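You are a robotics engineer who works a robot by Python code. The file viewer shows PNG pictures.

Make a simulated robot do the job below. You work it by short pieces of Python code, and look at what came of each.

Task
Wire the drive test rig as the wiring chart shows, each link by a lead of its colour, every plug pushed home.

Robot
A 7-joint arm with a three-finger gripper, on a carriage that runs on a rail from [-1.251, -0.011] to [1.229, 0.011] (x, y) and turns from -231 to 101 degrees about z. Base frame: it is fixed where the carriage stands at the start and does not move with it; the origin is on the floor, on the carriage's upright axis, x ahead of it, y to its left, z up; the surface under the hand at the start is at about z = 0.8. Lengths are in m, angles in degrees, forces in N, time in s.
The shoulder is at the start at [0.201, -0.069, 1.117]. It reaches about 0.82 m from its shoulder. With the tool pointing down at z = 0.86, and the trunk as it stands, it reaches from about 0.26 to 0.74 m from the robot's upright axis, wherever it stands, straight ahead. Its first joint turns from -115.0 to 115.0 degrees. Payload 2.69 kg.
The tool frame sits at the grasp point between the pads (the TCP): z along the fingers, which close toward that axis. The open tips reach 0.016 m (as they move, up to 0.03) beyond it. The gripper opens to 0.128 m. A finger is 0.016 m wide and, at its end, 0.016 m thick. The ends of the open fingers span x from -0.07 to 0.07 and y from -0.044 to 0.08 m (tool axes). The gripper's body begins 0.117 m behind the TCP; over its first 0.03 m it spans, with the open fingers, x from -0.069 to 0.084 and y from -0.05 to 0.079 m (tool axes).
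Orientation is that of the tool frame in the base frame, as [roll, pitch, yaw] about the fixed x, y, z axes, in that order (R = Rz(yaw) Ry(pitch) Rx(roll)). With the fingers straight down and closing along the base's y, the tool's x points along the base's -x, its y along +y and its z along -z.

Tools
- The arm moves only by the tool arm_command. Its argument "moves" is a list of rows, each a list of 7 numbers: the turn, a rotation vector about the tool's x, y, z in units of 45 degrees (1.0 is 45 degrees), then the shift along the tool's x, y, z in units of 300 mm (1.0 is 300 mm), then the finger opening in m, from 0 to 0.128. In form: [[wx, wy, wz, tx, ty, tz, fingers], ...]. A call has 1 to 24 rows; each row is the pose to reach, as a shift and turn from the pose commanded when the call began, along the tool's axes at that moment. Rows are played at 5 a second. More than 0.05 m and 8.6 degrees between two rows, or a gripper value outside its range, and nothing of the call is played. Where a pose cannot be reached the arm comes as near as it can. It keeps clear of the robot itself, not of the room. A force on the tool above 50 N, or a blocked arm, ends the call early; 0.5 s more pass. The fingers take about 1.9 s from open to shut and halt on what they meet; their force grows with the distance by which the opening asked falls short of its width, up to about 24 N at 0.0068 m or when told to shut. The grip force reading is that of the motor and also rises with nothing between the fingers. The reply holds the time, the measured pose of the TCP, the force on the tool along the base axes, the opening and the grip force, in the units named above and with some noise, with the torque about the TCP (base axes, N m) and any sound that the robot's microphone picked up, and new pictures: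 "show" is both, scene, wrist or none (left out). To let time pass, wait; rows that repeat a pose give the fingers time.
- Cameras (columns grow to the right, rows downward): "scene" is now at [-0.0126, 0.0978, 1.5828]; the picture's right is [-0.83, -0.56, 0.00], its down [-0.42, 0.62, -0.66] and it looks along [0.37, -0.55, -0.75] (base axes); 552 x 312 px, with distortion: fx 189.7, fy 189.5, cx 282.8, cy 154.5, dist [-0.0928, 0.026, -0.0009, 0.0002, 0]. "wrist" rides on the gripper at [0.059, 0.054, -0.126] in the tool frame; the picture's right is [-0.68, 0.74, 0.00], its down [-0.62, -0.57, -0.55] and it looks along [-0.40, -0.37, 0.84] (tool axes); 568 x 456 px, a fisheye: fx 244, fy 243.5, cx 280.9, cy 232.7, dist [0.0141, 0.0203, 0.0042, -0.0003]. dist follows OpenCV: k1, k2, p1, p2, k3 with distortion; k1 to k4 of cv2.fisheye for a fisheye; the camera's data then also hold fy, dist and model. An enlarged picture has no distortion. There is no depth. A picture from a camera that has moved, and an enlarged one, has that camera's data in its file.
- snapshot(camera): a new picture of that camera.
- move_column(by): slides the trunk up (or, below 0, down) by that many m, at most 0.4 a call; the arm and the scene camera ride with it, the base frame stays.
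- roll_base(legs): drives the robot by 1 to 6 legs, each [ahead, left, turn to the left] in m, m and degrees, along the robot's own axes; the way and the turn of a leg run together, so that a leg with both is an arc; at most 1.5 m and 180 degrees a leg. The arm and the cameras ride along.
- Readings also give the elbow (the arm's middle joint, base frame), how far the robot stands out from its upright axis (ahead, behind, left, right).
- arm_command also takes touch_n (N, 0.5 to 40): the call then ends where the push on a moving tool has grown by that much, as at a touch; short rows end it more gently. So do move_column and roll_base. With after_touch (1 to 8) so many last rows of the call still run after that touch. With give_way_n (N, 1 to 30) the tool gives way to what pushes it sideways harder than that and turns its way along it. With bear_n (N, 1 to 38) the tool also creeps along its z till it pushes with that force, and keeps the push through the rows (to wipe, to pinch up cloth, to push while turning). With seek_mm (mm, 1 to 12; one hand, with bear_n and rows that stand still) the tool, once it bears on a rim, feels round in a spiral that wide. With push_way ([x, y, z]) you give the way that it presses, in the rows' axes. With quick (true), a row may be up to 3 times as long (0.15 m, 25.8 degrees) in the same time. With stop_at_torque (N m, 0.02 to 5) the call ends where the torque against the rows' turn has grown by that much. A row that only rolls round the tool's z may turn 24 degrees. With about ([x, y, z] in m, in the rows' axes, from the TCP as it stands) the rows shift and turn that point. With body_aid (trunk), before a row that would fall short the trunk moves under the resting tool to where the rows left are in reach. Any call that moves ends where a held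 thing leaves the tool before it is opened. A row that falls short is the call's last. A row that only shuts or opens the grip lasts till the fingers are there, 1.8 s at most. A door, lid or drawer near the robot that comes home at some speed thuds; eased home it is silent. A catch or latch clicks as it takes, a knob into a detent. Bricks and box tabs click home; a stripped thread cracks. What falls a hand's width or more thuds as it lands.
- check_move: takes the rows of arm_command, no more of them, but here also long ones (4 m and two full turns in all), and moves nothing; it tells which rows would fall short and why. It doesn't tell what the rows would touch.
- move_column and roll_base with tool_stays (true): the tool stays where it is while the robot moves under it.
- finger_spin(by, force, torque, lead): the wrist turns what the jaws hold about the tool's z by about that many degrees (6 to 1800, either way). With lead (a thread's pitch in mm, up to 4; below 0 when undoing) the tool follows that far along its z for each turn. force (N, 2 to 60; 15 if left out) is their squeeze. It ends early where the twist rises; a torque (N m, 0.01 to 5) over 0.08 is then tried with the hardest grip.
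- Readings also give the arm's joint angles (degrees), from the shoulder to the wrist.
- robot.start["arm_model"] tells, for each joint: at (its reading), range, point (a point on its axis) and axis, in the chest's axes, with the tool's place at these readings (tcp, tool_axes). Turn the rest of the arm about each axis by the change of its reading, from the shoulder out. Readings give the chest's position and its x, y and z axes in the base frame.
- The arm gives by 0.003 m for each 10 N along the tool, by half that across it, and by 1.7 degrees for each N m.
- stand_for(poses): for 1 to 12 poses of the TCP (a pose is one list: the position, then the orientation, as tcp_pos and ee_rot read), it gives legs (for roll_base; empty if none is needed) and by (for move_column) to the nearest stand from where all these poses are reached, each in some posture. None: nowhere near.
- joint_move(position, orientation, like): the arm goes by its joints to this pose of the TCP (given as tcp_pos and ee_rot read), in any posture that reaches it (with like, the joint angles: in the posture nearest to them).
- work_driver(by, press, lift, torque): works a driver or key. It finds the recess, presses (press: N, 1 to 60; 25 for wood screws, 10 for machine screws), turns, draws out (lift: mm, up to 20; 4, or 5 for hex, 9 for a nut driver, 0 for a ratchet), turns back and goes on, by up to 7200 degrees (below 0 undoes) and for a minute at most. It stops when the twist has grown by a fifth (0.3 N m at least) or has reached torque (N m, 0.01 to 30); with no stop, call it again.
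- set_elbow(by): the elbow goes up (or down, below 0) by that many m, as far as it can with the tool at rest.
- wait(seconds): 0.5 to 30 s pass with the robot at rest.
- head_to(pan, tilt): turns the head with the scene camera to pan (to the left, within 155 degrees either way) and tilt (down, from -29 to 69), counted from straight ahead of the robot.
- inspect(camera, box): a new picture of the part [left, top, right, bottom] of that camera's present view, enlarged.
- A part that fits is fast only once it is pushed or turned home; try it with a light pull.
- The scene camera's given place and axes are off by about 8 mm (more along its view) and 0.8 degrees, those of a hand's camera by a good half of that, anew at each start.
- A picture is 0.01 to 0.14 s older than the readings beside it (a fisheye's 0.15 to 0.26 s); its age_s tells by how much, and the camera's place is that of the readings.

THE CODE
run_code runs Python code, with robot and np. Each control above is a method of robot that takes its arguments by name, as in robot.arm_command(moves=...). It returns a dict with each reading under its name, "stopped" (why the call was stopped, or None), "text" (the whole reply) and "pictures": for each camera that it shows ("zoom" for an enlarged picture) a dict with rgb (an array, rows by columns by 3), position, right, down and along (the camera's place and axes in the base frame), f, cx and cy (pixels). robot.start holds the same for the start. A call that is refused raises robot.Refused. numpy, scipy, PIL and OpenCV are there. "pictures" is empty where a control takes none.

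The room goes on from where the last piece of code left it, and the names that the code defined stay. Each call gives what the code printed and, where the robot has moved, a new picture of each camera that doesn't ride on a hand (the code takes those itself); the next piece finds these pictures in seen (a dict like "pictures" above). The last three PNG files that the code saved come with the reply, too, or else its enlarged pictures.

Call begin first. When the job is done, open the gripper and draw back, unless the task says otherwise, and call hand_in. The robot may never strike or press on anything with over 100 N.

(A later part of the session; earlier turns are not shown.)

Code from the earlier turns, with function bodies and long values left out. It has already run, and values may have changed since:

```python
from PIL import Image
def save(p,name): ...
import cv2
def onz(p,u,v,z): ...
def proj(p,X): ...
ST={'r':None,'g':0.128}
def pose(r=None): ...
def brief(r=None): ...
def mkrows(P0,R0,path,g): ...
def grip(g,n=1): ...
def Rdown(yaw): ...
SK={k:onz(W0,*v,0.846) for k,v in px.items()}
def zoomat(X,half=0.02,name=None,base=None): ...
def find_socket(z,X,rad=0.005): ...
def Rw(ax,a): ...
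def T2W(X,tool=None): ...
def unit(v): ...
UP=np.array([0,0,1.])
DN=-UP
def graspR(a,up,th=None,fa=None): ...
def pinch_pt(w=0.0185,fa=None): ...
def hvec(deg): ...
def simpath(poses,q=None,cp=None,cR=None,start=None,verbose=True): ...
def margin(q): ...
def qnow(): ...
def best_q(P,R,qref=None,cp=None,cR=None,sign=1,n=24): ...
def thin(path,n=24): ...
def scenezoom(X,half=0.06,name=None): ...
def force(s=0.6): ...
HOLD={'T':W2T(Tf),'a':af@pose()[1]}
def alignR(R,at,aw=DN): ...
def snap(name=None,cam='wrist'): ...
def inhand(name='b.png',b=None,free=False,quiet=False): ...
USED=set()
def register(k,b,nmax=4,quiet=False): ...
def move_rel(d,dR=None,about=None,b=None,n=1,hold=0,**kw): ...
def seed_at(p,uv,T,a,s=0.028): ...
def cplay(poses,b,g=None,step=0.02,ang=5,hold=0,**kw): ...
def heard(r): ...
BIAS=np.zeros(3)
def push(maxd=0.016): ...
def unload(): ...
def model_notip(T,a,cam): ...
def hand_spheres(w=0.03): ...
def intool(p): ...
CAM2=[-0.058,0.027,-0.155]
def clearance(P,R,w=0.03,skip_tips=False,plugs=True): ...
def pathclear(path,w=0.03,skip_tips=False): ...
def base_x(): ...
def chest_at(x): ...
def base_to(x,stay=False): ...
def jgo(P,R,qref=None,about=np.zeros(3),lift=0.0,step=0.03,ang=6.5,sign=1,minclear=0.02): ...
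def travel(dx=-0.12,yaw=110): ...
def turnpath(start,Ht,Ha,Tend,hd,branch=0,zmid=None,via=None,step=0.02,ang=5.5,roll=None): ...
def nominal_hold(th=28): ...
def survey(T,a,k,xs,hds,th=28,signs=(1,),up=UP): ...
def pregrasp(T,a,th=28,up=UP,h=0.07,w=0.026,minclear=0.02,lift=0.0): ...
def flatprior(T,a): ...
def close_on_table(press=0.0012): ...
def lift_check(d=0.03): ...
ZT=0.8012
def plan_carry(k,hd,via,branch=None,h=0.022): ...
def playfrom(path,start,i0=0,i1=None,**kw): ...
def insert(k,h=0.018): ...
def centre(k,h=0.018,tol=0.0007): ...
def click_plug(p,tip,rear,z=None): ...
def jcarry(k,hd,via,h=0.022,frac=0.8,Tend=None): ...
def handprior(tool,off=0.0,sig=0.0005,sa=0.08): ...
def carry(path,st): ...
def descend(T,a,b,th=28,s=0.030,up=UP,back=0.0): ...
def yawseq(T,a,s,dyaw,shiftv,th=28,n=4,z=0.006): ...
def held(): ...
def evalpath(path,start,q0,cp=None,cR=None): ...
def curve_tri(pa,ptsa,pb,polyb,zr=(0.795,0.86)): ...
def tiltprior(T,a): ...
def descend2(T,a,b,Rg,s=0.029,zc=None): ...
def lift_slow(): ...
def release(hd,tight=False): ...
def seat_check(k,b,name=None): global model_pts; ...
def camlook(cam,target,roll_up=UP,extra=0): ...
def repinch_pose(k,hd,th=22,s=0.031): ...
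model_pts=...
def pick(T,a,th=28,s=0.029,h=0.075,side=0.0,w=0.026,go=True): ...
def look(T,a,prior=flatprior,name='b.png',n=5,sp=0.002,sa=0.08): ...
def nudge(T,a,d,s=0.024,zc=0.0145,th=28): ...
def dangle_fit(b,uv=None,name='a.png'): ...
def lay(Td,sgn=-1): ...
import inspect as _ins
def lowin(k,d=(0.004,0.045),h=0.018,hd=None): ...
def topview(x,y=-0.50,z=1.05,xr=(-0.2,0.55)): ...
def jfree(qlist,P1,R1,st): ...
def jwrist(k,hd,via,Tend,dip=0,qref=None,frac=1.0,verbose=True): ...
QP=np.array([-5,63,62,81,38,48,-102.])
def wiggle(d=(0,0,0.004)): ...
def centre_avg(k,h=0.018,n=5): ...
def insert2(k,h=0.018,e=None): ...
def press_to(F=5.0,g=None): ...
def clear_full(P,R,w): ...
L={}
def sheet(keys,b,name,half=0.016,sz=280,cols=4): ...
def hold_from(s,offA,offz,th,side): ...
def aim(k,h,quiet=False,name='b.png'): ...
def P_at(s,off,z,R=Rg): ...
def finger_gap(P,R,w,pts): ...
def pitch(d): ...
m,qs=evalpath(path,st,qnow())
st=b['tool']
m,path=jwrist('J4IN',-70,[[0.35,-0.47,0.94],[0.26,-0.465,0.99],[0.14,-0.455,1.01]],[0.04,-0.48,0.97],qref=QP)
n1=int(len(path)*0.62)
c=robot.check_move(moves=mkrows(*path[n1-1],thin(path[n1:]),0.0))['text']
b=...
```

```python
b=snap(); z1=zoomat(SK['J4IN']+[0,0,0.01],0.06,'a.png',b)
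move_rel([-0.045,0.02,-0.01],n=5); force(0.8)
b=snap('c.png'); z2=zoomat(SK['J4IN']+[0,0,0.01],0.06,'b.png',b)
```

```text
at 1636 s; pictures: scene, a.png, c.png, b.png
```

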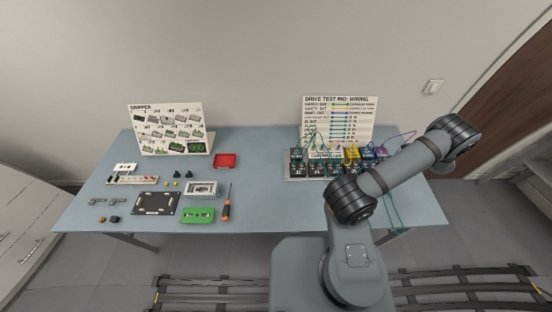

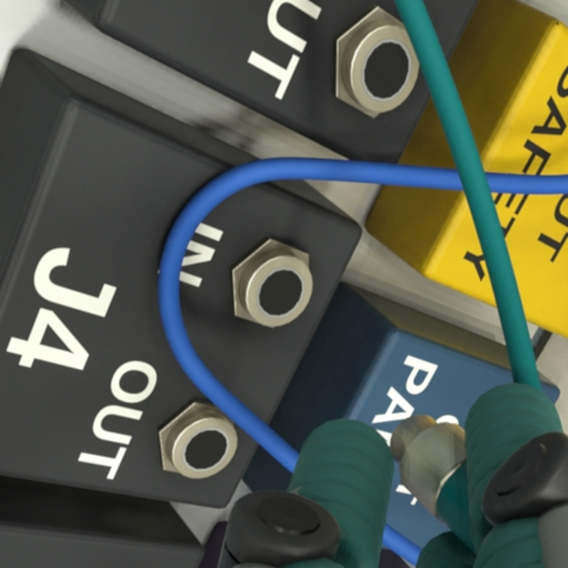

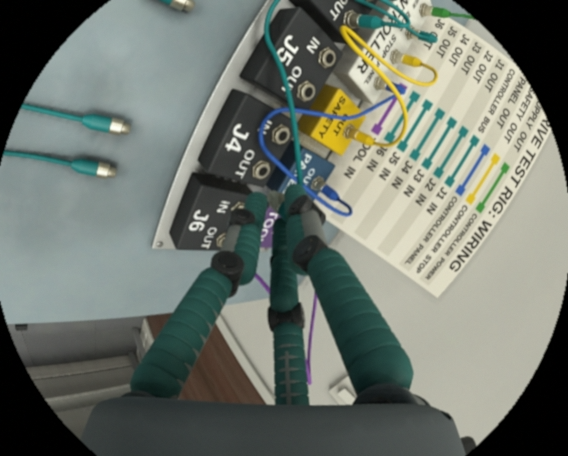

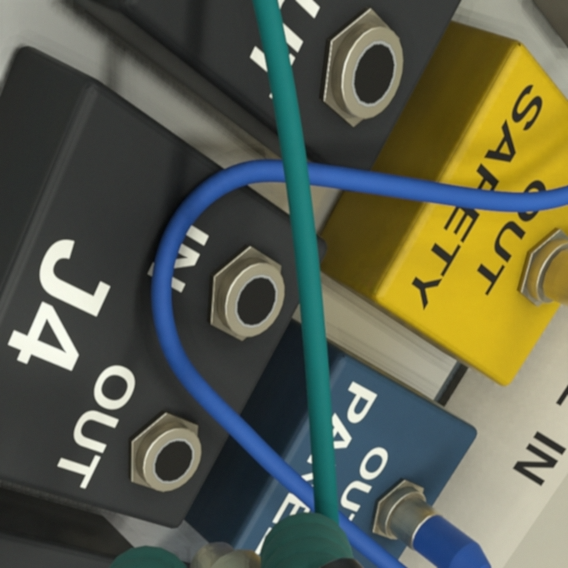

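```python
blue=curve_tri(z1,[(400,175),(300,168),(240,175),(195,210),(172,260),(170,310),(190,365),(230,408),(285,452)],z2,[(500,203),(400,188),(320,174),(265,170),(225,180),(190,208),(168,250),(162,300),(168,345),(190,382),(240,432),(300,488),(380,552)],zr=(0.835,0.93))
print(np.round((blue-SK['J4IN'])*1e3))
```

```text
(400, 175) [ 0.0556 -0.607   0.8515] 0.1
(300, 168) [ 0.0463 -0.5858  0.8455] 0.0
(240, 175) [ 0.0381 -0.5785  0.8366] 0.4
(195, 210) [ 0.0342 -0.5495  0.8728] 0.0
(172, 260) [ 0.0177 -0.564   0.849 ] 0.1
(170, 310) [ 0.0081 -0.5661  0.8528] 0.0
(190, 365) [-0.0006 -0.5724  0.8588] 0.2
(230, 408) [-0.005  -0.5812  0.8668] 0.0
(285, 452) [-0.0091 -0.5947  0.8747] 0.1
[[ 37. -13.   4.]
 [ 27.   8.  -2.]
 [ 19.  16. -11.]
 [ 15.  45.  25.]
 [ -1.  30.   1.]
 [-11.  28.   5.]
 [-20.  22.  11.]
 [-24.  13.  19.]
 [-28.  -0.  27.]]
at 1636 s; pictures: none, as the robot has not moved
```

```python
T,a,inf=inhand('a.png',b)
R=alignR(graspR(DN,-hvec(-80)),HOLD['a']); X=SK['J4IN']
cplay([(X+[0,-0.003,0.055]-R@HOLD['T'],R),(X+[0,-0.001,0.018]-R@HOLD['T'],R)],b,step=0.008,touch_n=5); force(0.6); brief()
e=centre('J4IN',tol=0.0008); print(e)
```

```text
pinch 25.2 mm from tip, axis offset (A,side,z) [-0.2 -0.1  0.2] mm, theta 36.9, side angle 0.4 {'n': 45, 'inl': 44, 'med': 0.016}
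t 1641.4 p [0.0174, -0.5747, 0.9047] e [159.7, 31.8, 64.6] F [0.6, 0.1, -0.4] T [0.01, 0.01, 0.04] w 0.0179 23.0 q [-11.8, 71.5, 64.7, 90.9, 65.1, 41.7, -119.9] stop: None
pinch 25.1 mm from tip, axis offset (A,side,z) [-0.2 -0.1  0.1] mm, theta 37.1, side angle 0.5 {'n': 45, 'inl': 45, 'med': 0.014}
reg ['J4IN', 'J5IN'] d [-0.16  0.72 -0.38] res 0.5
tip error mm [ 1.64 -2.    0.04] tilt [-0.   0.2] {'n': 45, 'inl': 45, 'med': 0.014}
tip error mm [-0.32 -1.08  0.05] tilt [0.2 0.1] {'n': 45, 'inl': 45, 'med': 0.014}
tip error mm [-0.19  0.77  0.56] tilt [0.  0.1] {'n': 45, 'inl': 45, 'med': 0.012}
[-0.0002  0.0008  0.0006]
at 1644 s; pictures: scene, a.png, b.png
```

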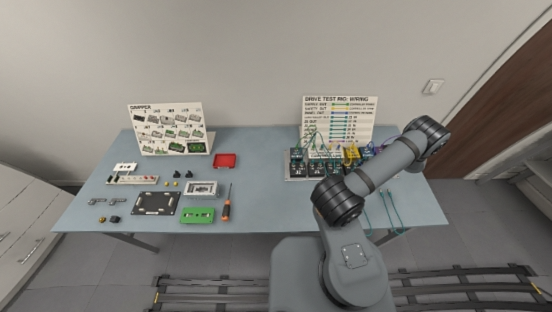

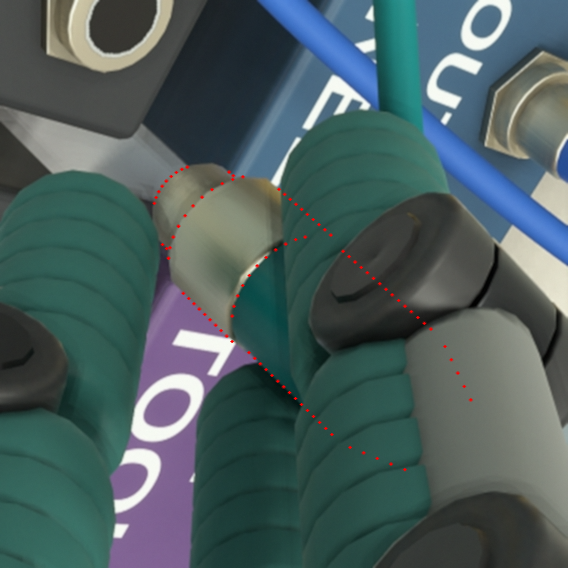

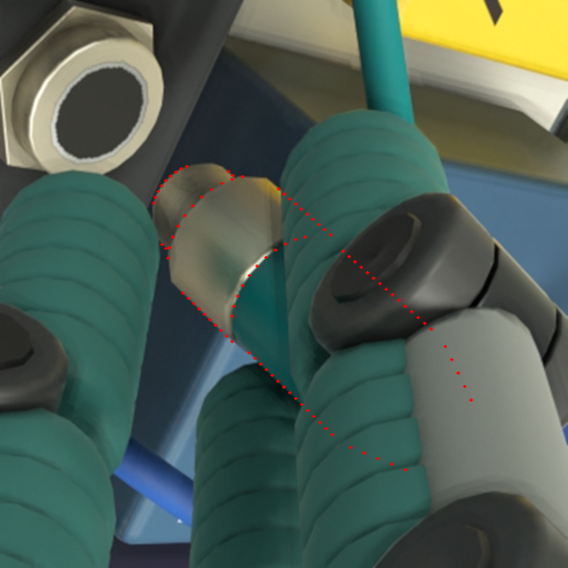

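```python
h=0.018
move_rel([-e[0],-e[1],-(h+e[2]-0.003)],n=4,touch_n=5.0); print(ST['r']['stopped'])
r=move_rel([0,0,-0.008],n=11,touch_n=4.0); print('touch',(r['stopped'] or '')[:18],r['force'])
ok,r=push()
unload(); b=snap('a.png'); T,a,inf=inhand('b.png',b); print(ok,T-SK['J4IN'],a)
```

```text
None
touch stopped in row 10: [0.4, 0.1, -0.4]
push [0.7, -0.4, 11.3] [-0.2, -0.11, 0.04] [] 
   10 [1.02, 1.75, 8.98] [-0.11, -0.08, 0.04] 0.0179 ['heard: snap']
   12 [0.88, 0.87, 12.48] [-0.16, -0.1, 0.03] 0.0179 []
   14 [2.13, 2.21, 14.04] [-0.16, -0.1, 0.03] 0.0184 []
unloaded [ 1.3  2.2 -0.4]
pinch 25.2 mm from tip, axis offset (A,side,z) [-0.2 -0.2  0.1] mm, theta 31.5, side angle -4.3 {'n': 39, 'inl': 36, 'med': 0.038}
True [-0.0033 -0.0024 -0.007 ] [-0.0659 -0.1073 -0.992 ]
at 1655 s; pictures: scene, a.png, b.png
```

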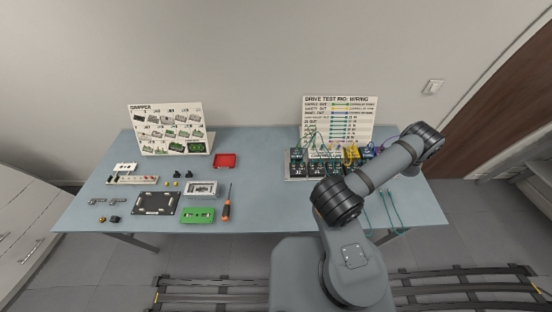

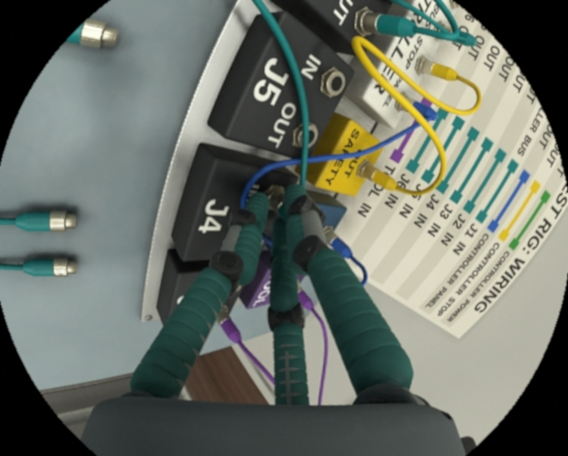

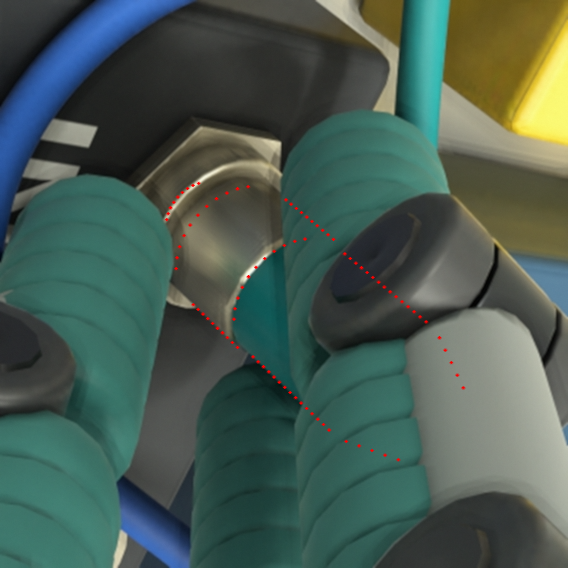

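```python
r=move_rel([0,0,0.0018],hold=3); print('pull',r.get('mean force'))
r=move_rel([0,0,-0.0075],n=4,hold=3); print('press again',r.get('mean force'),heard(r)); unload(); USED.add('J4IN')
release(-80,True); move_rel([0,0.05,0.06],n=4); force(0.5)
b=topview(0.05,-0.47,1.06,xr=(-0.3,0.45)); zoomat([0.03,-0.6,0.86],0.15,'c.png',b)
```

```text
pull [0.12, 2.52, -3.28]
press again [1.17, 3.49, 9.99] []
unloaded [-0.3 -1.9  2.2]
t 1668.7 p [0.0034, -0.5163, 0.9535] e [159.8, 32.0, 64.5] F [0.7, -0.1, -0.2] T [0.0, 0.03, 0.02] w 0.03 0.1 q [-10.9, 79.0, 54.7, 99.5, 56.0, 46.2, -121.0] stop: None
jgo n 14 q [  2.  32.  44.  78. -40.  91. -99.] err 0.0001 margin 41 clear (np.float64(0.134), 'plugs', 8) ymin -0.47
t 1675.8 p [0.0521, -0.4698, 1.0613] e [164.6, -16.2, 133.9] F [0.1, 0.1, -0.5] T [-0.02, -0.02, -0.04] w 0.128 0.1 q [2.9, 30.7, 44.1, 78.7, -39.6, 91.0, -98.2] stop: None
at 1676 s; pictures: scene, b.png, a.png, c.png
```

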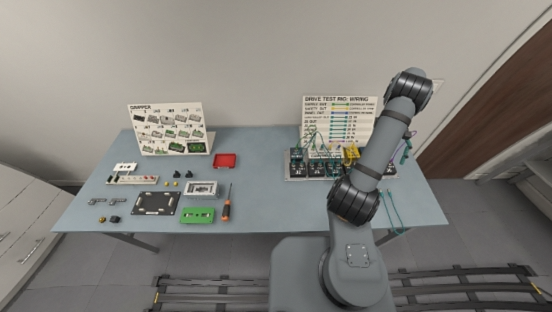

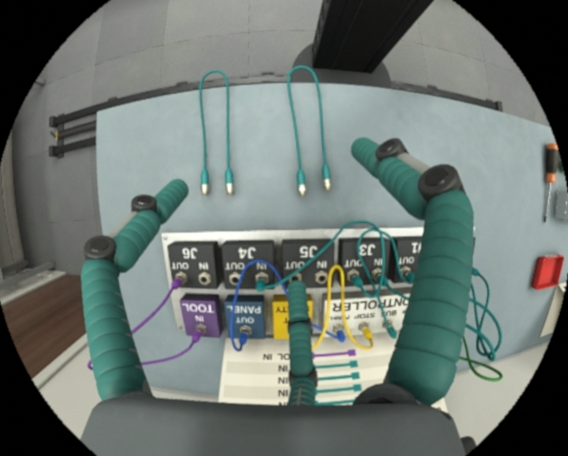

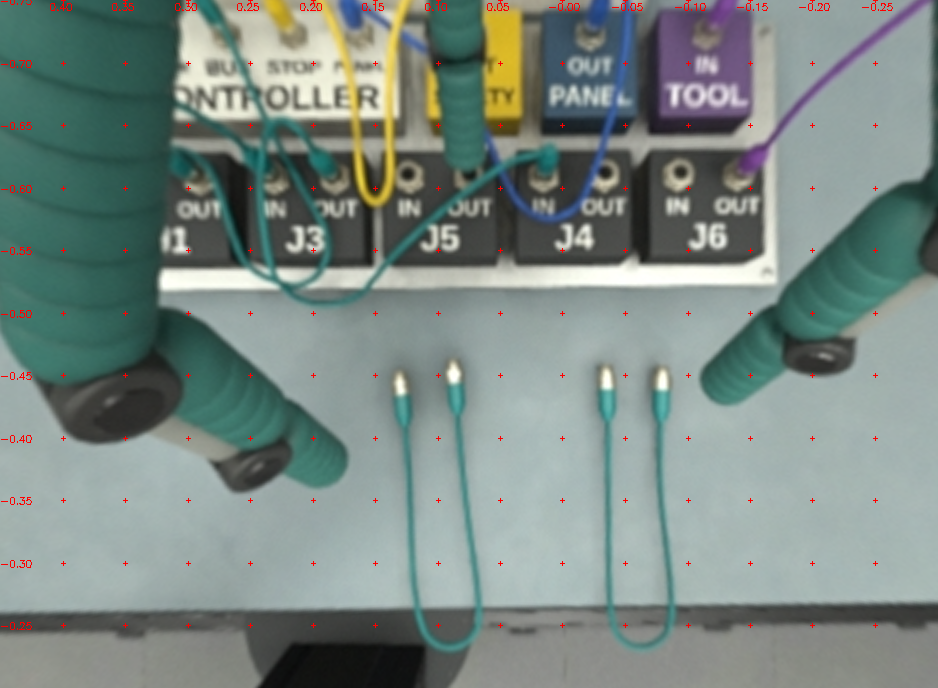

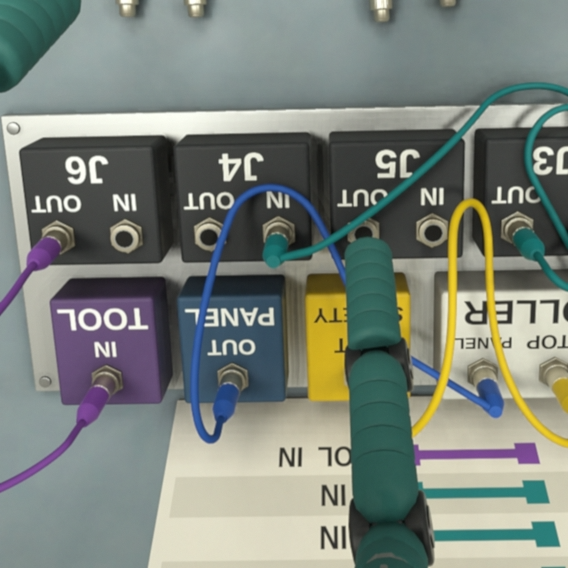

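```python
T,a=L['5a']; T=T.copy(); T[2]=ZT+0.0073; a=unit([a[0],a[1],0])
for hd in (0,20,45,70,90):
    R=graspR(DN,-hvec(hd)); Ht,Ha=nominal_hold(); P=SK['J5IN']-[0,0,0.008]-R@Ht
    out=[]
    for x in (-0.25,-0.1,0.05,0.2,0.35,0.5):
        cp,cR=chest_at(x); sg=np.sign(x-0.1); q=best_q(P,R,qref=np.array([10*sg,40*sg,60,90,0,70,0.]),cp=cp,cR=cR,n=10)
        out.append((x,None if q is None else (np.round(q).astype(int).tolist(),round(margin(q)))))
    print(hd,clearance(P,R,0.0185),'cam',np.round(T2W(np.array([0.059,0.054,-0.126]),(P,R)),3),'cam2',np.round(T2W(CAM2,(P,R)),3)); 
    for o in out: print('   ',o)
```

```text
0 (np.float64(0.004156849784575707), 'rig') cam [ 0.02  -0.517  0.987] cam2 [ 0.084 -0.598  1.054]
    (-0.25, ([12, -47, 71, 71, 39, 36, -76], 26))
    (-0.1, ([-18, 14, 62, 98, 49, 38, -120], 28))
    (0.05, ([-5, 18, 62, 96, 35, 45, -127], 35))
    (0.2, ([7, 21, 68, 80, 16, 60, -129], 43))
    (0.35, ([19, 20, 85, 35, -7, 94, -136], 33))
    (0.5, None)
20 (np.float64(0.004156849784575707), 'rig') cam [-0.001 -0.554  0.987] cam2 [ 0.087 -0.609  1.054]
    (-0.25, ([-2, -27, 76, 57, 23, 57, -93], 47))
    (-0.1, ([-12, 5, 67, 81, 25, 54, -119], 44))
    (0.05, ([0, 9, 67, 80, 15, 60, -130], 42))
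    (0.2, ([11, 11, 74, 62, 0, 77, -138], 34))
    (0.35, None)
    (0.5, None)
45 (np.float64(0.004156849784575707), 'rig') cam [-0.006 -0.608  0.987] cam2 [ 0.097 -0.62   1.054]
    (-0.25, None)
    (-0.1, ([-6, -7, 79, 50, 2, 82, -130], 42))
    (0.05, ([6, -5, 77, 56, -4, 83, -142], 30))
    (0.2, ([15, 0, 87, 32, -20, 104, -158], 14))
    (0.35, None)
    (0.5, None)
70 (np.float64(0.004156849784575707), 'rig') cam [ 0.012 -0.658  0.987] cam2 [ 0.11  -0.626  1.054]
    (-0.25, None)
    (-0.1, None)
    (0.05, ([-2, 0, 94, 16, -30, 119, -170], 2))
    (0.2, None)
    (0.35, None)
    (0.5, None)
90 (np.float64(0.004156849784575707), 'rig') cam [ 0.04  -0.69   0.987] cam2 [ 0.122 -0.627  1.054]
    (-0.25, None)
    (-0.1, None)
    (0.05, None)
    (0.2, None)
    (0.35, None)
    (0.5, None)
at 1676 s; pictures: none, as the robot has not moved
```

```python
grip(0.026)
jgo([base_x()+0.12,-0.45,1.06],Rw([1,0,0],10)@Rdown(110))
base_to(-0.19)
Rg=graspR(a,UP,28); Pg=T-a*0.03-Rg@pinch_pt(0.026)
jgo(Pg+UP*0.075,Rg,qref=np.array([-30,-58,84,82,-94,78,-8.])); force(0.6); brief()
b=snap(); sheet(['J4IN','J3OUT','J3IN','CBUS','CSTOP','CPANEL','PANEL','TOOL'],b,'c.png')
b=pick(T,a,th=28,s=0.029,go=False)
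if b is not None: save(b,'a.png')
```

```text
jgo n 13 q [-46.  43.  24. 114. -16.  61. -35.] err 0.0 margin 33 clear (np.float64(0.176), 'plugs', 3) ymin -0.468
base [-0.2043, -0.0011, -90.7] None
jgo n 23 q [ -66.  -15.   82.  136. -146.   92.   41.] err 0.0 margin 11 clear (np.float64(0.075), 'table', 22) ymin -0.453
t 1689.5 p [0.1255, -0.406, 0.902] e [-136.7, -49.9, -136.1] F [0.3, 0.3, 0.3] T [0.02, -0.05, 0.02] w 0.0253 0.1 q [-65.3, -15.7, 83.3, 135.0, -146.1, 91.7, 40.8] stop: None
plug [ 0.1312 -0.4525  0.8076] [ 0.0933 -0.9956  0.0084] {'n': 91, 'inl': 89, 'med': 0.025} moved [ 1.6 -0.3 -0.9]
touch: stopped in row 13: [-1.0, 0.4, 0.1] pinch 31.3 mm from tip, axis offset (A,side,z) [-2.6  0.1  1.4] mm, theta 28.6, side angle 0.2 {'n': 50, 'inl': 48, 'med': 0.011} pinch z 0.8107
closed 0.0184 18.6 [-0.1, 0.0, 3.6]
t 1702.7 p [0.1281, -0.4076, 0.8558] e [-136.8, -49.8, -135.5] F [-0.5, 0.8, -0.1] T [0.0, -0.01, -0.02] w 0.0184 18.6 q [-63.8, -17.8, 92.0, 125.0, -145.4, 90.8, 40.0] stop: None
pinch 29.8 mm from tip, axis offset (A,side,z) [-1.4 -0.1  0.8] mm, theta 28.5, side angle 0.3 {'n': 47, 'inl': 46, 'med': 0.013}
at 1703 s; pictures: scene, c.png, b.png, a.png
```

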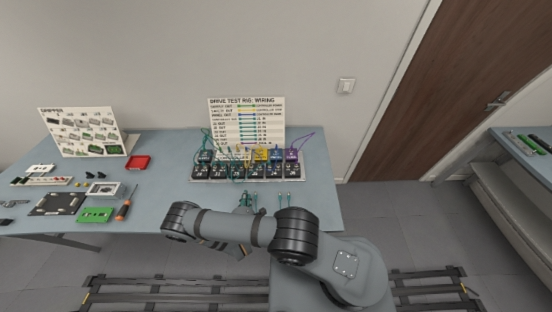

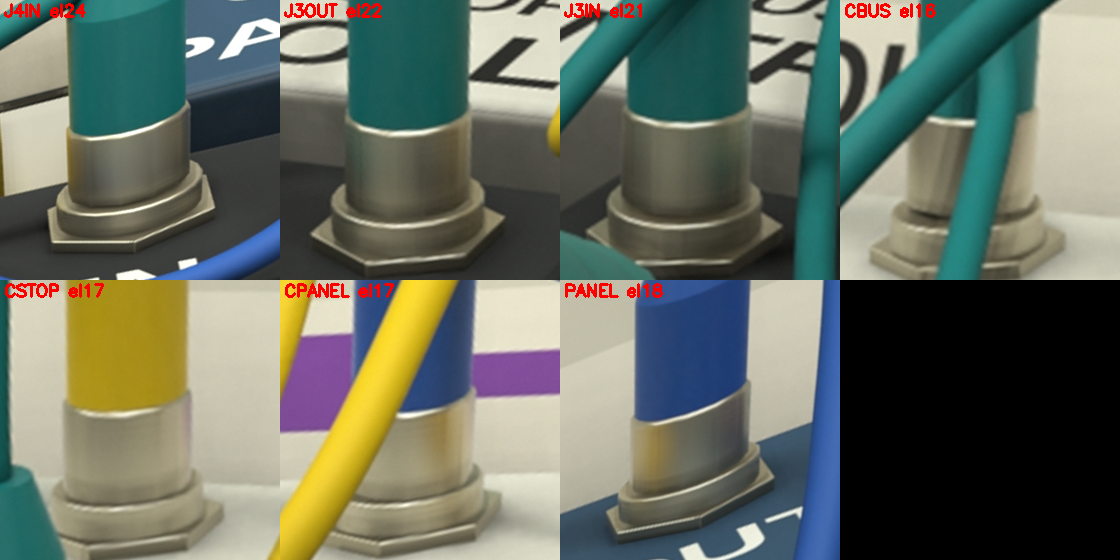

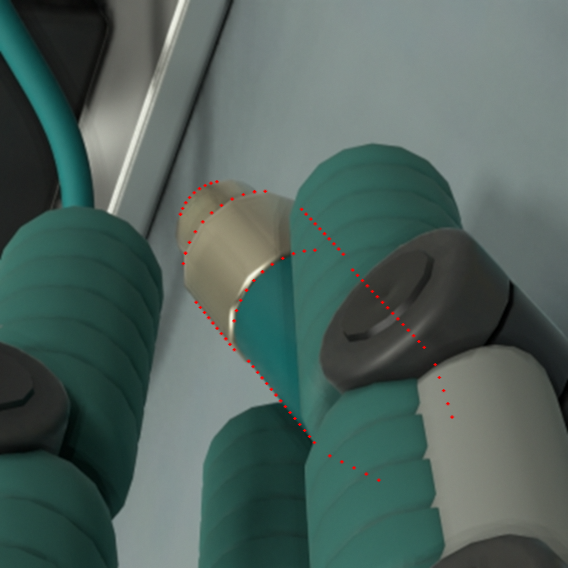

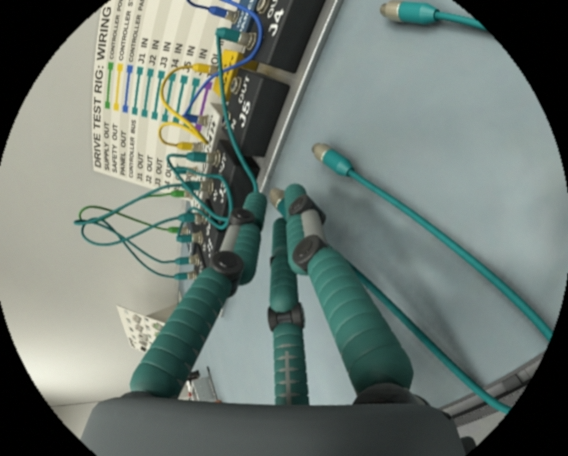

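```python
QB=np.array([-6,-7,75,60,10,75,-125.])
b=snap(); st=b['tool']
for hd in (20,35):
  for via in ([[0.13,-0.47,0.89]],[[0.14,-0.44,0.89]]):
    m,path=jwrist('J5IN',hd,via,[0.125,-0.50,0.91],qref=QB)
  path,ro=turnpath(st,HOLD['T'],HOLD['a'],[0.125,-0.50,0.91],hd,0,via=[[0.13,-0.47,0.89]]); m,qs=evalpath(path,st,qnow()); print('turn',round(ro),m,np.round(np.array(qs)[::4]))
```

```text
hd 20 dip 0 margin 25 n 28 clear (np.float64(0.029), 'table', 2) [ -44.   30.   51.  102.   34.   47. -119.]
  plug axis [[0.1, -1.0, 0.1], [-0.3, -0.9, 0.1], [-0.6, -0.7, -0.3], [-0.6, -0.4, -0.6], [-0.3, -0.1, -0.9], [-0.0, -0.0, -1.0]]
hd 20 dip 0 margin 25 n 28 clear (np.float64(0.031), 'table', 0) [ -44.   31.   51.  102.   34.   48. -119.]
  plug axis [[0.1, -1.0, 0.1], [-0.3, -1.0, 0.1], [-0.6, -0.7, -0.3], [-0.6, -0.4, -0.6], [-0.3, -0.1, -0.9], [-0.0, -0.0, -1.0]]
turn -75 -7 [[ -61.  -18.   88.  131. -151.   90.   45.]
 [ -35.  -39.   68.  143. -164.   75.   64.]
 [   1.  -68.   52.  131. -164.   38.   83.]
 [  57. -111.   61.   82. -153.  -17.  105.]
 [  51.  -97.   63.   73. -133.  -37.  110.]
 [  40.  -79.   64.   68. -127.  -53.  125.]]
hd 35 dip 0 margin 24 n 27 clear (np.float64(0.027), 'table', 2) [ -40.   24.   55.   91.   20.   59. -123.]
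  plug axis [[0.1, -1.0, 0.1], [-0.3, -1.0, 0.1], [-0.6, -0.8, -0.2], [-0.6, -0.4, -0.7], [-0.4, -0.1, -0.9], [0.0, -0.0, -1.0]]
hd 35 dip 0 margin 24 n 27 clear (np.float64(0.031), 'table', 0) [ -41.   25.   55.   90.   20.   59. -123.]
  plug axis [[0.1, -1.0, 0.1], [-0.2, -1.0, 0.1], [-0.6, -0.8, -0.2], [-0.6, -0.5, -0.6], [-0.4, -0.2, -0.9], [0.0, -0.0, -1.0]]
turn -60 -10 [[ -61.  -18.   87.  131. -151.   90.   45.]
 [ -37.  -34.   65.  143. -164.   70.   60.]
 [  -4.  -59.   49.  130. -164.   28.   80.]
 [  41.  -93.   58.   86. -147.  -25.   97.]
 [  31.  -73.   62.   75. -130.  -50.  105.]]
at 1703 s; pictures: none, as the robot has not moved
```

```python
b=snap(); st=b['tool']
m,path=jwrist('J5IN',32,[[0.135,-0.45,0.895]],[0.125,-0.49,0.91],qref=QB)
if m>12 and carry(path,st):
    base_to(-0.09,stay=True); brief()
    b=snap('a.png'); T,a,inf=inhand('b.png',b); scenezoom([0.15,-0.48,0.85],0.22,'c.png')
```

```text
hd 32 dip 0 margin 24 n 27 clear (np.float64(0.03), 'table', 0) [ -42.   26.   53.   96.   24.   55. -123.]
  plug axis [[0.1, -1.0, 0.1], [-0.3, -1.0, 0.1], [-0.6, -0.8, -0.2], [-0.6, -0.4, -0.7], [-0.4, -0.1, -0.9], [0.0, -0.0, -1.0]]
t 1709.9 p [0.1093, -0.5014, 0.9597] e [165.1, 24.6, 178.7] F [-0.1, -0.2, -0.2] T [0.03, 0.0, -0.03] w 0.0184 19.4 q [-42.3, 26.9, 53.3, 95.1, 23.4, 55.5, -122.6] stop: None
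base [-0.0921, 0.0018, -91.1] None
t 1713.6 p [0.1082, -0.5018, 0.9586] e [165.1, 24.5, 178.7] F [-0.5, 0.1, 0.4] T [-0.02, 0.03, -0.02] w 0.0184 18.7 q [-34.0, 32.6, 50.2, 103.5, 19.3, 55.0, -134.1] stop: None
pinch 29.6 mm from tip, axis offset (A,side,z) [-1.4 -0.1  0.8] mm, theta 29.7, side angle 0.2 {'n': 44, 'inl': 43, 'med': 0.022}
at 1714 s; pictures: scene, a.png, b.png, c.png
```

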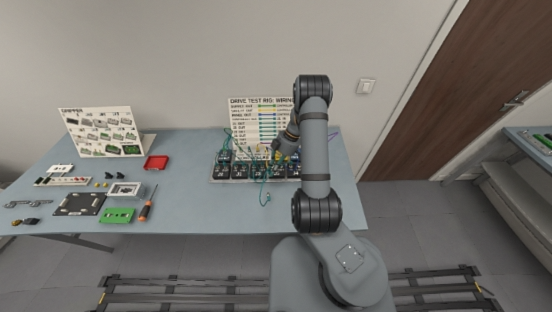

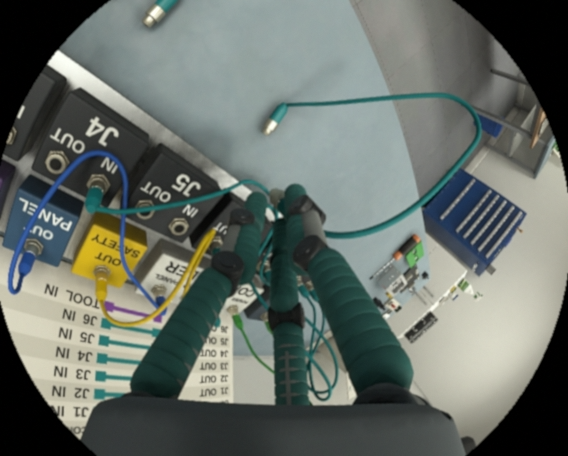

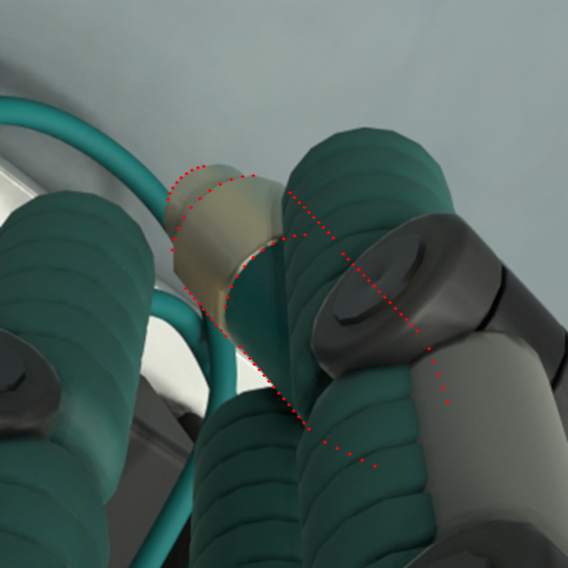

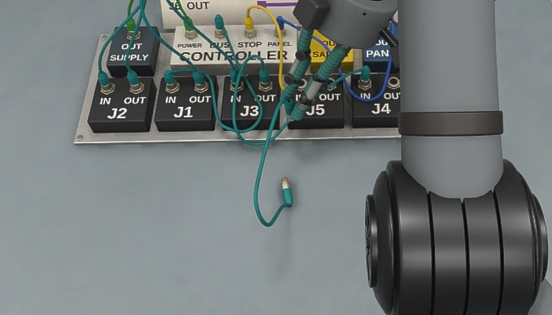

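```python
R=alignR(graspR(DN,-hvec(32)),HOLD['a']); X=SK['J5IN']
seq=[(X+[-0.003,0,0.055]-R@HOLD['T'],R),(X+[-0.003,0,0.018]-R@HOLD['T'],R)]
qs,w_=simpath(seq); print([clearance(P,R_,0.018) for P,R_ in seq])
cplay(seq,b,step=0.01,touch_n=4); force(0.6); brief()
b=snap('a.png'); zoomat(X+[0,0,0.015],0.045,'b.png',b); scenezoom([0.12,-0.55,0.87],0.15,'c.png')
```

```text
[ -22.   18.   65.   68.    7.   77. -128.] 0.0
[ -22.   18.   71.   66.    9.   73. -128.] 0.0
[(np.float64(0.0565011208251694), 'plugs'), (np.float64(0.0292483361888572), 'rig')]
t 1720.3 p [0.097, -0.6033, 0.9137] e [164.5, 25.5, 178.6] F [-0.3, -0.3, 0.8] T [-0.01, 0.0, 0.0] w 0.0184 18.4 q [-21.0, 17.5, 70.6, 66.5, 9.1, 72.6, -128.3] stop: None
at 1722 s; pictures: scene, a.png, b.png, c.png
```

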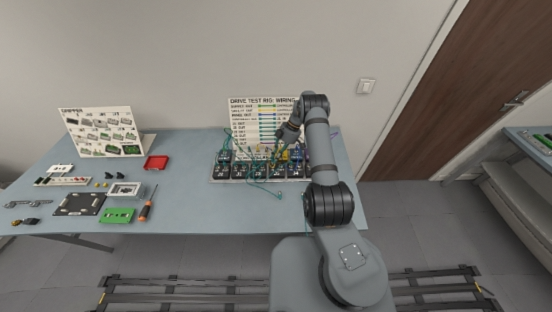

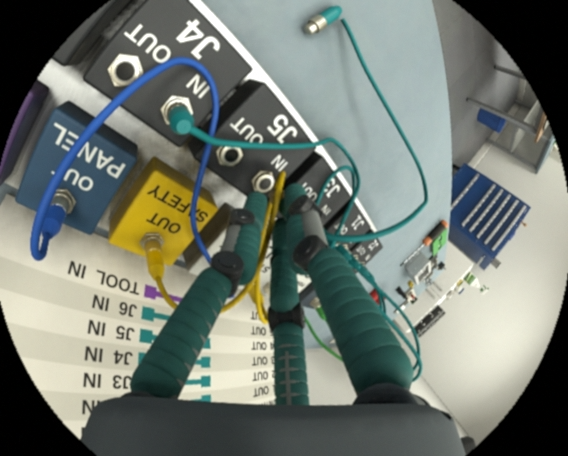

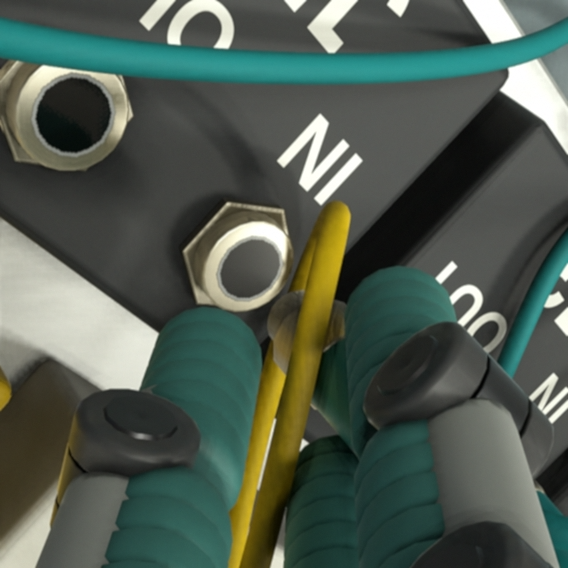

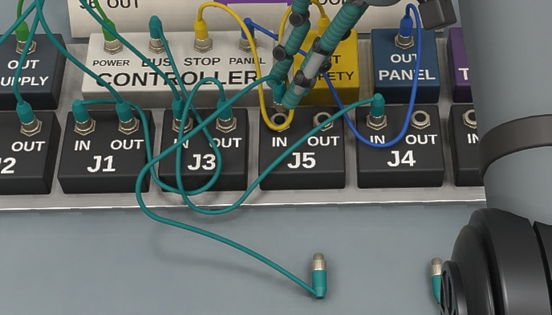

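```python
def aimfix(k,h):
    b=snap(); T=T2W(HOLD['T'],b['tool'])+b['tool'][1]@BIAS; a=b['tool'][1]@HOLD['a']; X=register(k,b)
    e=X+[0,0,h]-T; print('tip error mm',np.round(-e*1e3,2),'tilt',np.round(np.degrees(a[:2]),1)); return e,b
for i in range(4):
    e,b=aimfix('J5IN',0.018)
    if np.linalg.norm(e[:2])<0.0008 and abs(e[2])<0.002: break
    move_rel(e,n=2); force(0.5)
e=-e
tool=b['tool']; Tw=T2W(HOLD['T'],tool); aw=tool[1]@HOLD['a']; z=zoomat(Tw-aw*0.018,0.028,None,b)
im=z['rgb'].copy(); mp=model_pts(Tw,aw,z['position']); mp=mp[0] if isinstance(mp,tuple) else mp
for u,v in proj(z,np.array(mp)[:,:3]): cv2.circle(im,(int(u),int(v)),1,(255,0,0),-1)
Image.fromarray(im).save('b.png'); scenezoom([0.117,-0.59,0.865],0.05,'c.png')
```

```text
reg ['J5OUT'] d [ 1.   -1.51  0.68] res 0.9
tip error mm [-3.09  0.7   1.53] tilt [-0.2 -0.2]
reg ['J5OUT'] d [-0.36 -0.92 -0.13] res 0.6
tip error mm [ 0.61  0.29 -1.64] tilt [-0.2 -0.2]
at 1723 s; pictures: scene, b.png, c.png
```

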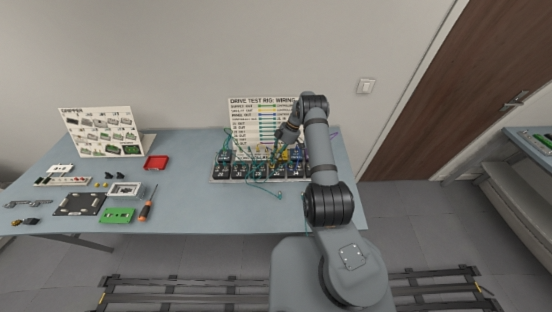

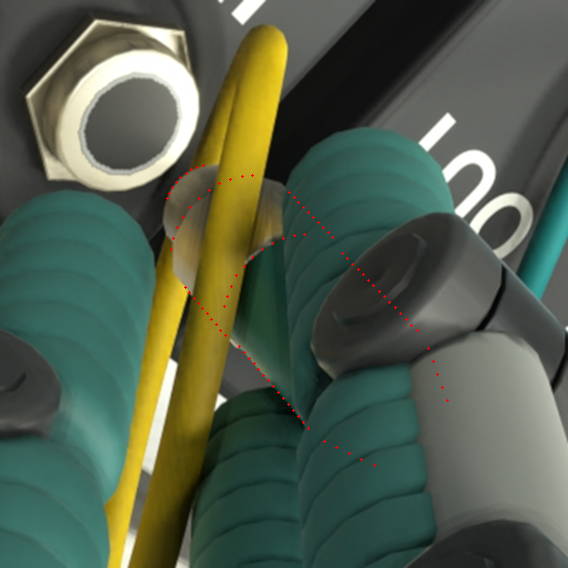

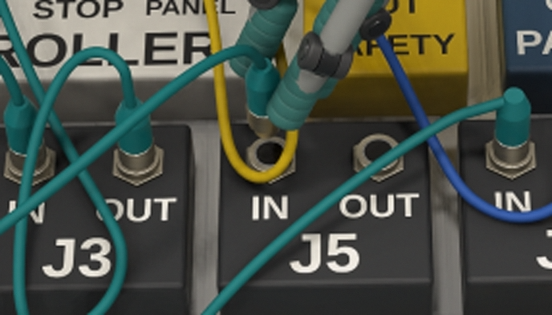

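```python
src=_ins.getsource(find_socket).replace('(70,85,55)','(70,85,55,115,140)'); exec(src)
print('hole by eye',np.round((onz(z,131,125,0.848)-SK['J5IN'])*1e3,2))
for i in range(4):
    e,b=aimfix('J5IN',0.018)
    if np.linalg.norm(e[:2])<0.0008 and abs(e[2])<0.0025: break
    move_rel(e,n=2); force(0.5)
e=-e; print(e)
```

```text
hole by eye [-0.44 -0.86  0.2 ]
reg ['J5IN', 'J5OUT'] d [-0.33 -0.94 -0.19] res 0.6
tip error mm [ 0.58  0.3  -1.58] tilt [-0.2 -0.2]
[ 0.0006  0.0003 -0.0016]
at 1723 s; pictures: 2833_zoom.png, 2834_zoom.png
```

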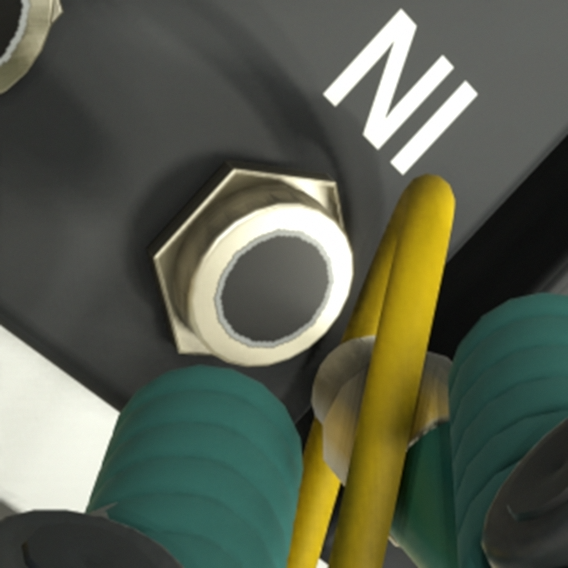

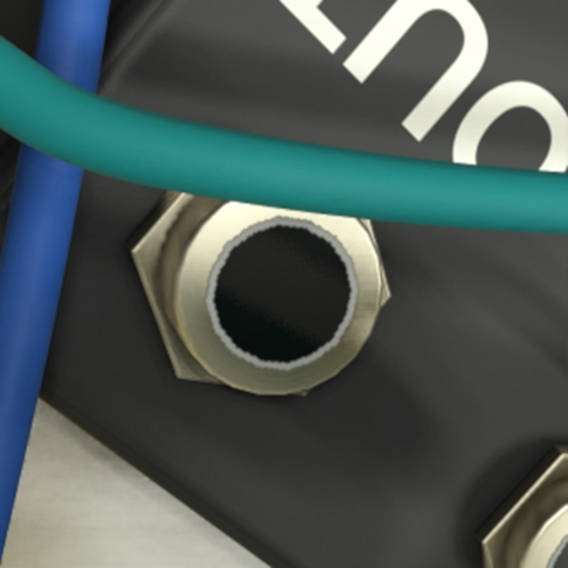

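```python
ok=insert2('J5IN',e=e); save(ST['b'],'a.png'); scenezoom([0.117,-0.59,0.875],0.07,'c.png')
```

```text
touch stopped in row 10: [-0.6, 0.0, 0.0]
push [0.4, -1.6, 10.9] [0.09, -0.15, 0.01] [] 
   10 [0.43, -0.05, 9.28] [0.1, -0.15, -0.02] 0.0184 ['heard: snap']
   12 [0.29, -0.31, 11.25] [0.14, -0.2, -0.02] 0.0184 []
   14 [0.54, 0.08, 14.7] [0.18, -0.29, -0.01] 0.0184 []
unloaded [ 1.3 -0.2  1.1]
pull [0.11, 0.59, -4.87]
press again [-0.12, 0.73, 7.98] []
unloaded [-1.9 -1.5 -0.5]
at 1740 s; pictures: scene, b.png, a.png, c.png
```

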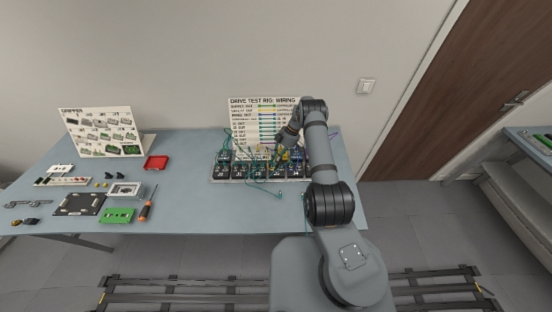

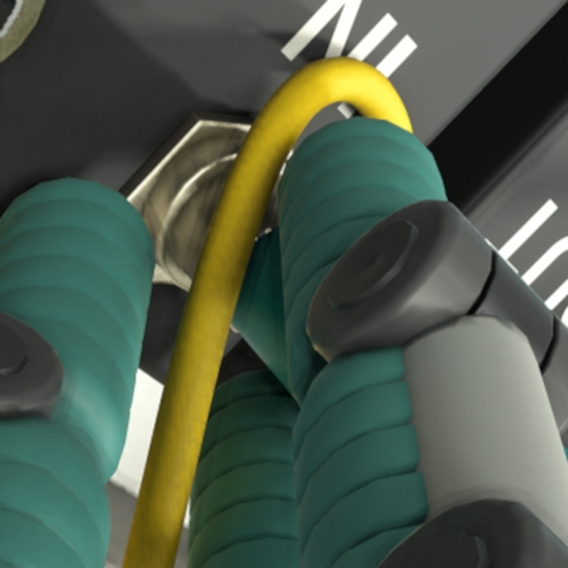

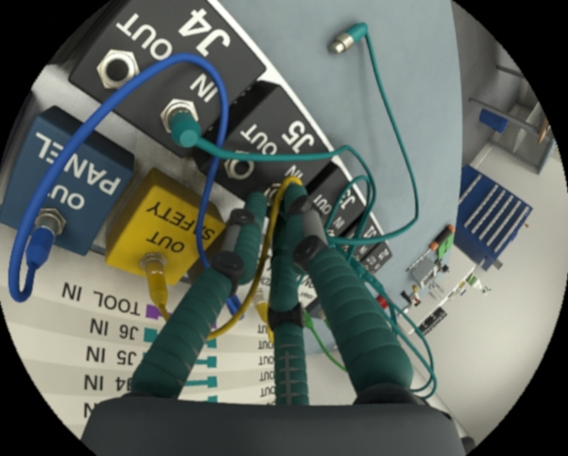

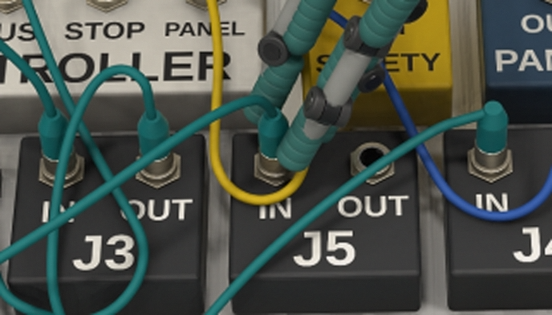

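```python
def release_ax(w=0.028,d=0.09):
    grip(w); zt=pose()[1][:,2]
    r=move_rel(-zt*0.04,n=8,touch_n=4); print(r['stopped'] and 'touch',r['force'])
    if r['stopped']: return
    r=move_rel(-zt*(d-0.04)*0.5+UP*(d-0.04)*0.6,n=6,touch_n=4); print(r['stopped'] and 'touch',r['force']); force(0.6); brief()
release_ax()
b=snap('a.png'); scenezoom([0.1,-0.55,0.87],0.16,'c.png')
```

```text
None [0.0, 0.3, 0.4]
None [0.5, 0.5, -0.5]
t 1746.5 p [0.0715, -0.6205, 0.9723] e [164.5, 25.6, 178.5] F [0.0, 0.0, -0.1] T [0.03, -0.03, 0.0] w 0.0278 0.0 q [-15.9, 13.9, 64.7, 63.6, 3.1, 83.0, -128.5] stop: None
at 1747 s; pictures: scene, a.png, c.png
```

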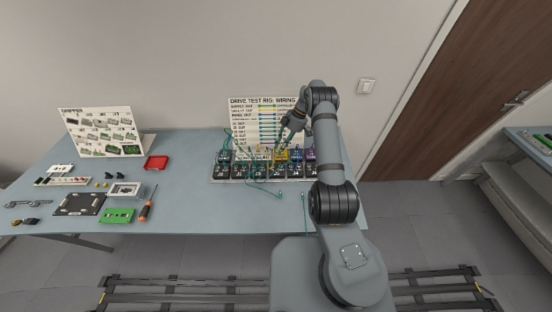

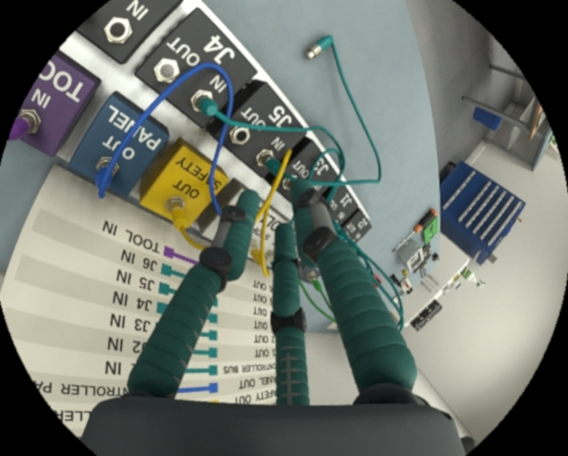

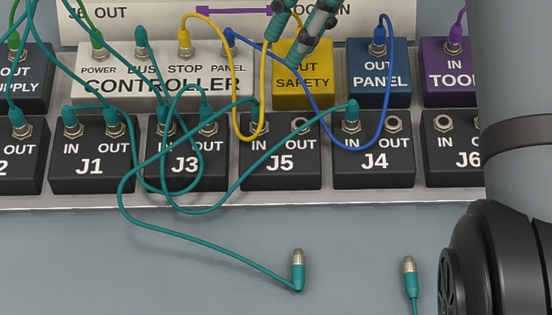

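```python
T,a=click_plug(b,(307,56),(332,39)); T,a,b=look(T,a,tiltprior,n=8,sp=0.003,name='c.png')
move_rel([0,0.06,0.06],n=4); grip(0.026)
jgo([base_x()+0.15,-0.45,1.06],Rw([1,0,0],10)@Rdown(110))
base_to(-0.27)
aa=unit([a[0],a[1],0]); Rg=graspR(aa,UP,28); Pg=T-aa*0.03-Rg@pinch_pt(0.026)
r=jgo(Pg+UP*0.075,Rg,qref=np.array([-30,-58,84,82,-94,78,-8.])); force(0.6); brief()
if r is not None:
    b=pick(T,a,th=28,s=0.029,go=False)
    if b is not None: save(b,'a.png')
```

```text
plug [ 0.0787 -0.4668  0.8049] [ 0.0242 -0.9979 -0.0594] {'n': 93, 'inl': 86, 'med': 0.036} moved [ 2.6  1.5 -3.6]
jgo n 12 q [-46.  37.  24. 115. -14.  59. -30.] err 0.0002 margin 32 clear (np.float64(0.119), 'plugs', 0) ymin -0.551
base [-0.2693, -0.0041, -90.9] None
jgo n 22 q [ -63.  -17.   81.  128. -139.   85.   35.] err 0.0 margin 19 clear (np.float64(0.071), 'table', 21) ymin -0.449
t 1759.5 p [0.0781, -0.4216, 0.8976] e [-136.5, -50.0, -139.6] F [0.4, 0.5, 0.0] T [0.02, 0.0, 0.03] w 0.0259 0.1 q [-62.9, -17.5, 80.5, 128.3, -138.6, 84.6, 35.4] stop: None
plug [ 0.0772 -0.4665  0.8076] [-0.0064 -0.9999  0.0106] {'n': 92, 'inl': 90, 'med': 0.029} moved [-1.5  0.4  2.7]
touch: stopped in row 13: [0.1, 0.5, 1.8] pinch 29.3 mm from tip, axis offset (A,side,z) [-1.8 -0.5  0.8] mm, theta 25.2, side angle -2.7 {'n': 44, 'inl': 32, 'med': 0.117} pinch z 0.8114
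closed 0.0186 20.7 [1.7, 1.7, 4.0]
t 1773.4 p [0.0776, -0.4219, 0.8568] e [-137.2, -50.0, -141.0] F [0.7, -0.3, 0.0] T [0.01, 0.01, -0.02] w 0.0186 20.9 q [-62.8, -17.7, 87.6, 118.7, -135.3, 82.0, 34.2] stop: None
pinch 25.9 mm from tip, axis offset (A,side,z) [ 0.8  0.1 -0.5] mm, theta 31.7, side angle 3.5 {'n': 42, 'inl': 27, 'med': 0.128}
at 1773 s; pictures: scene, c.png, b.png, a.png
```

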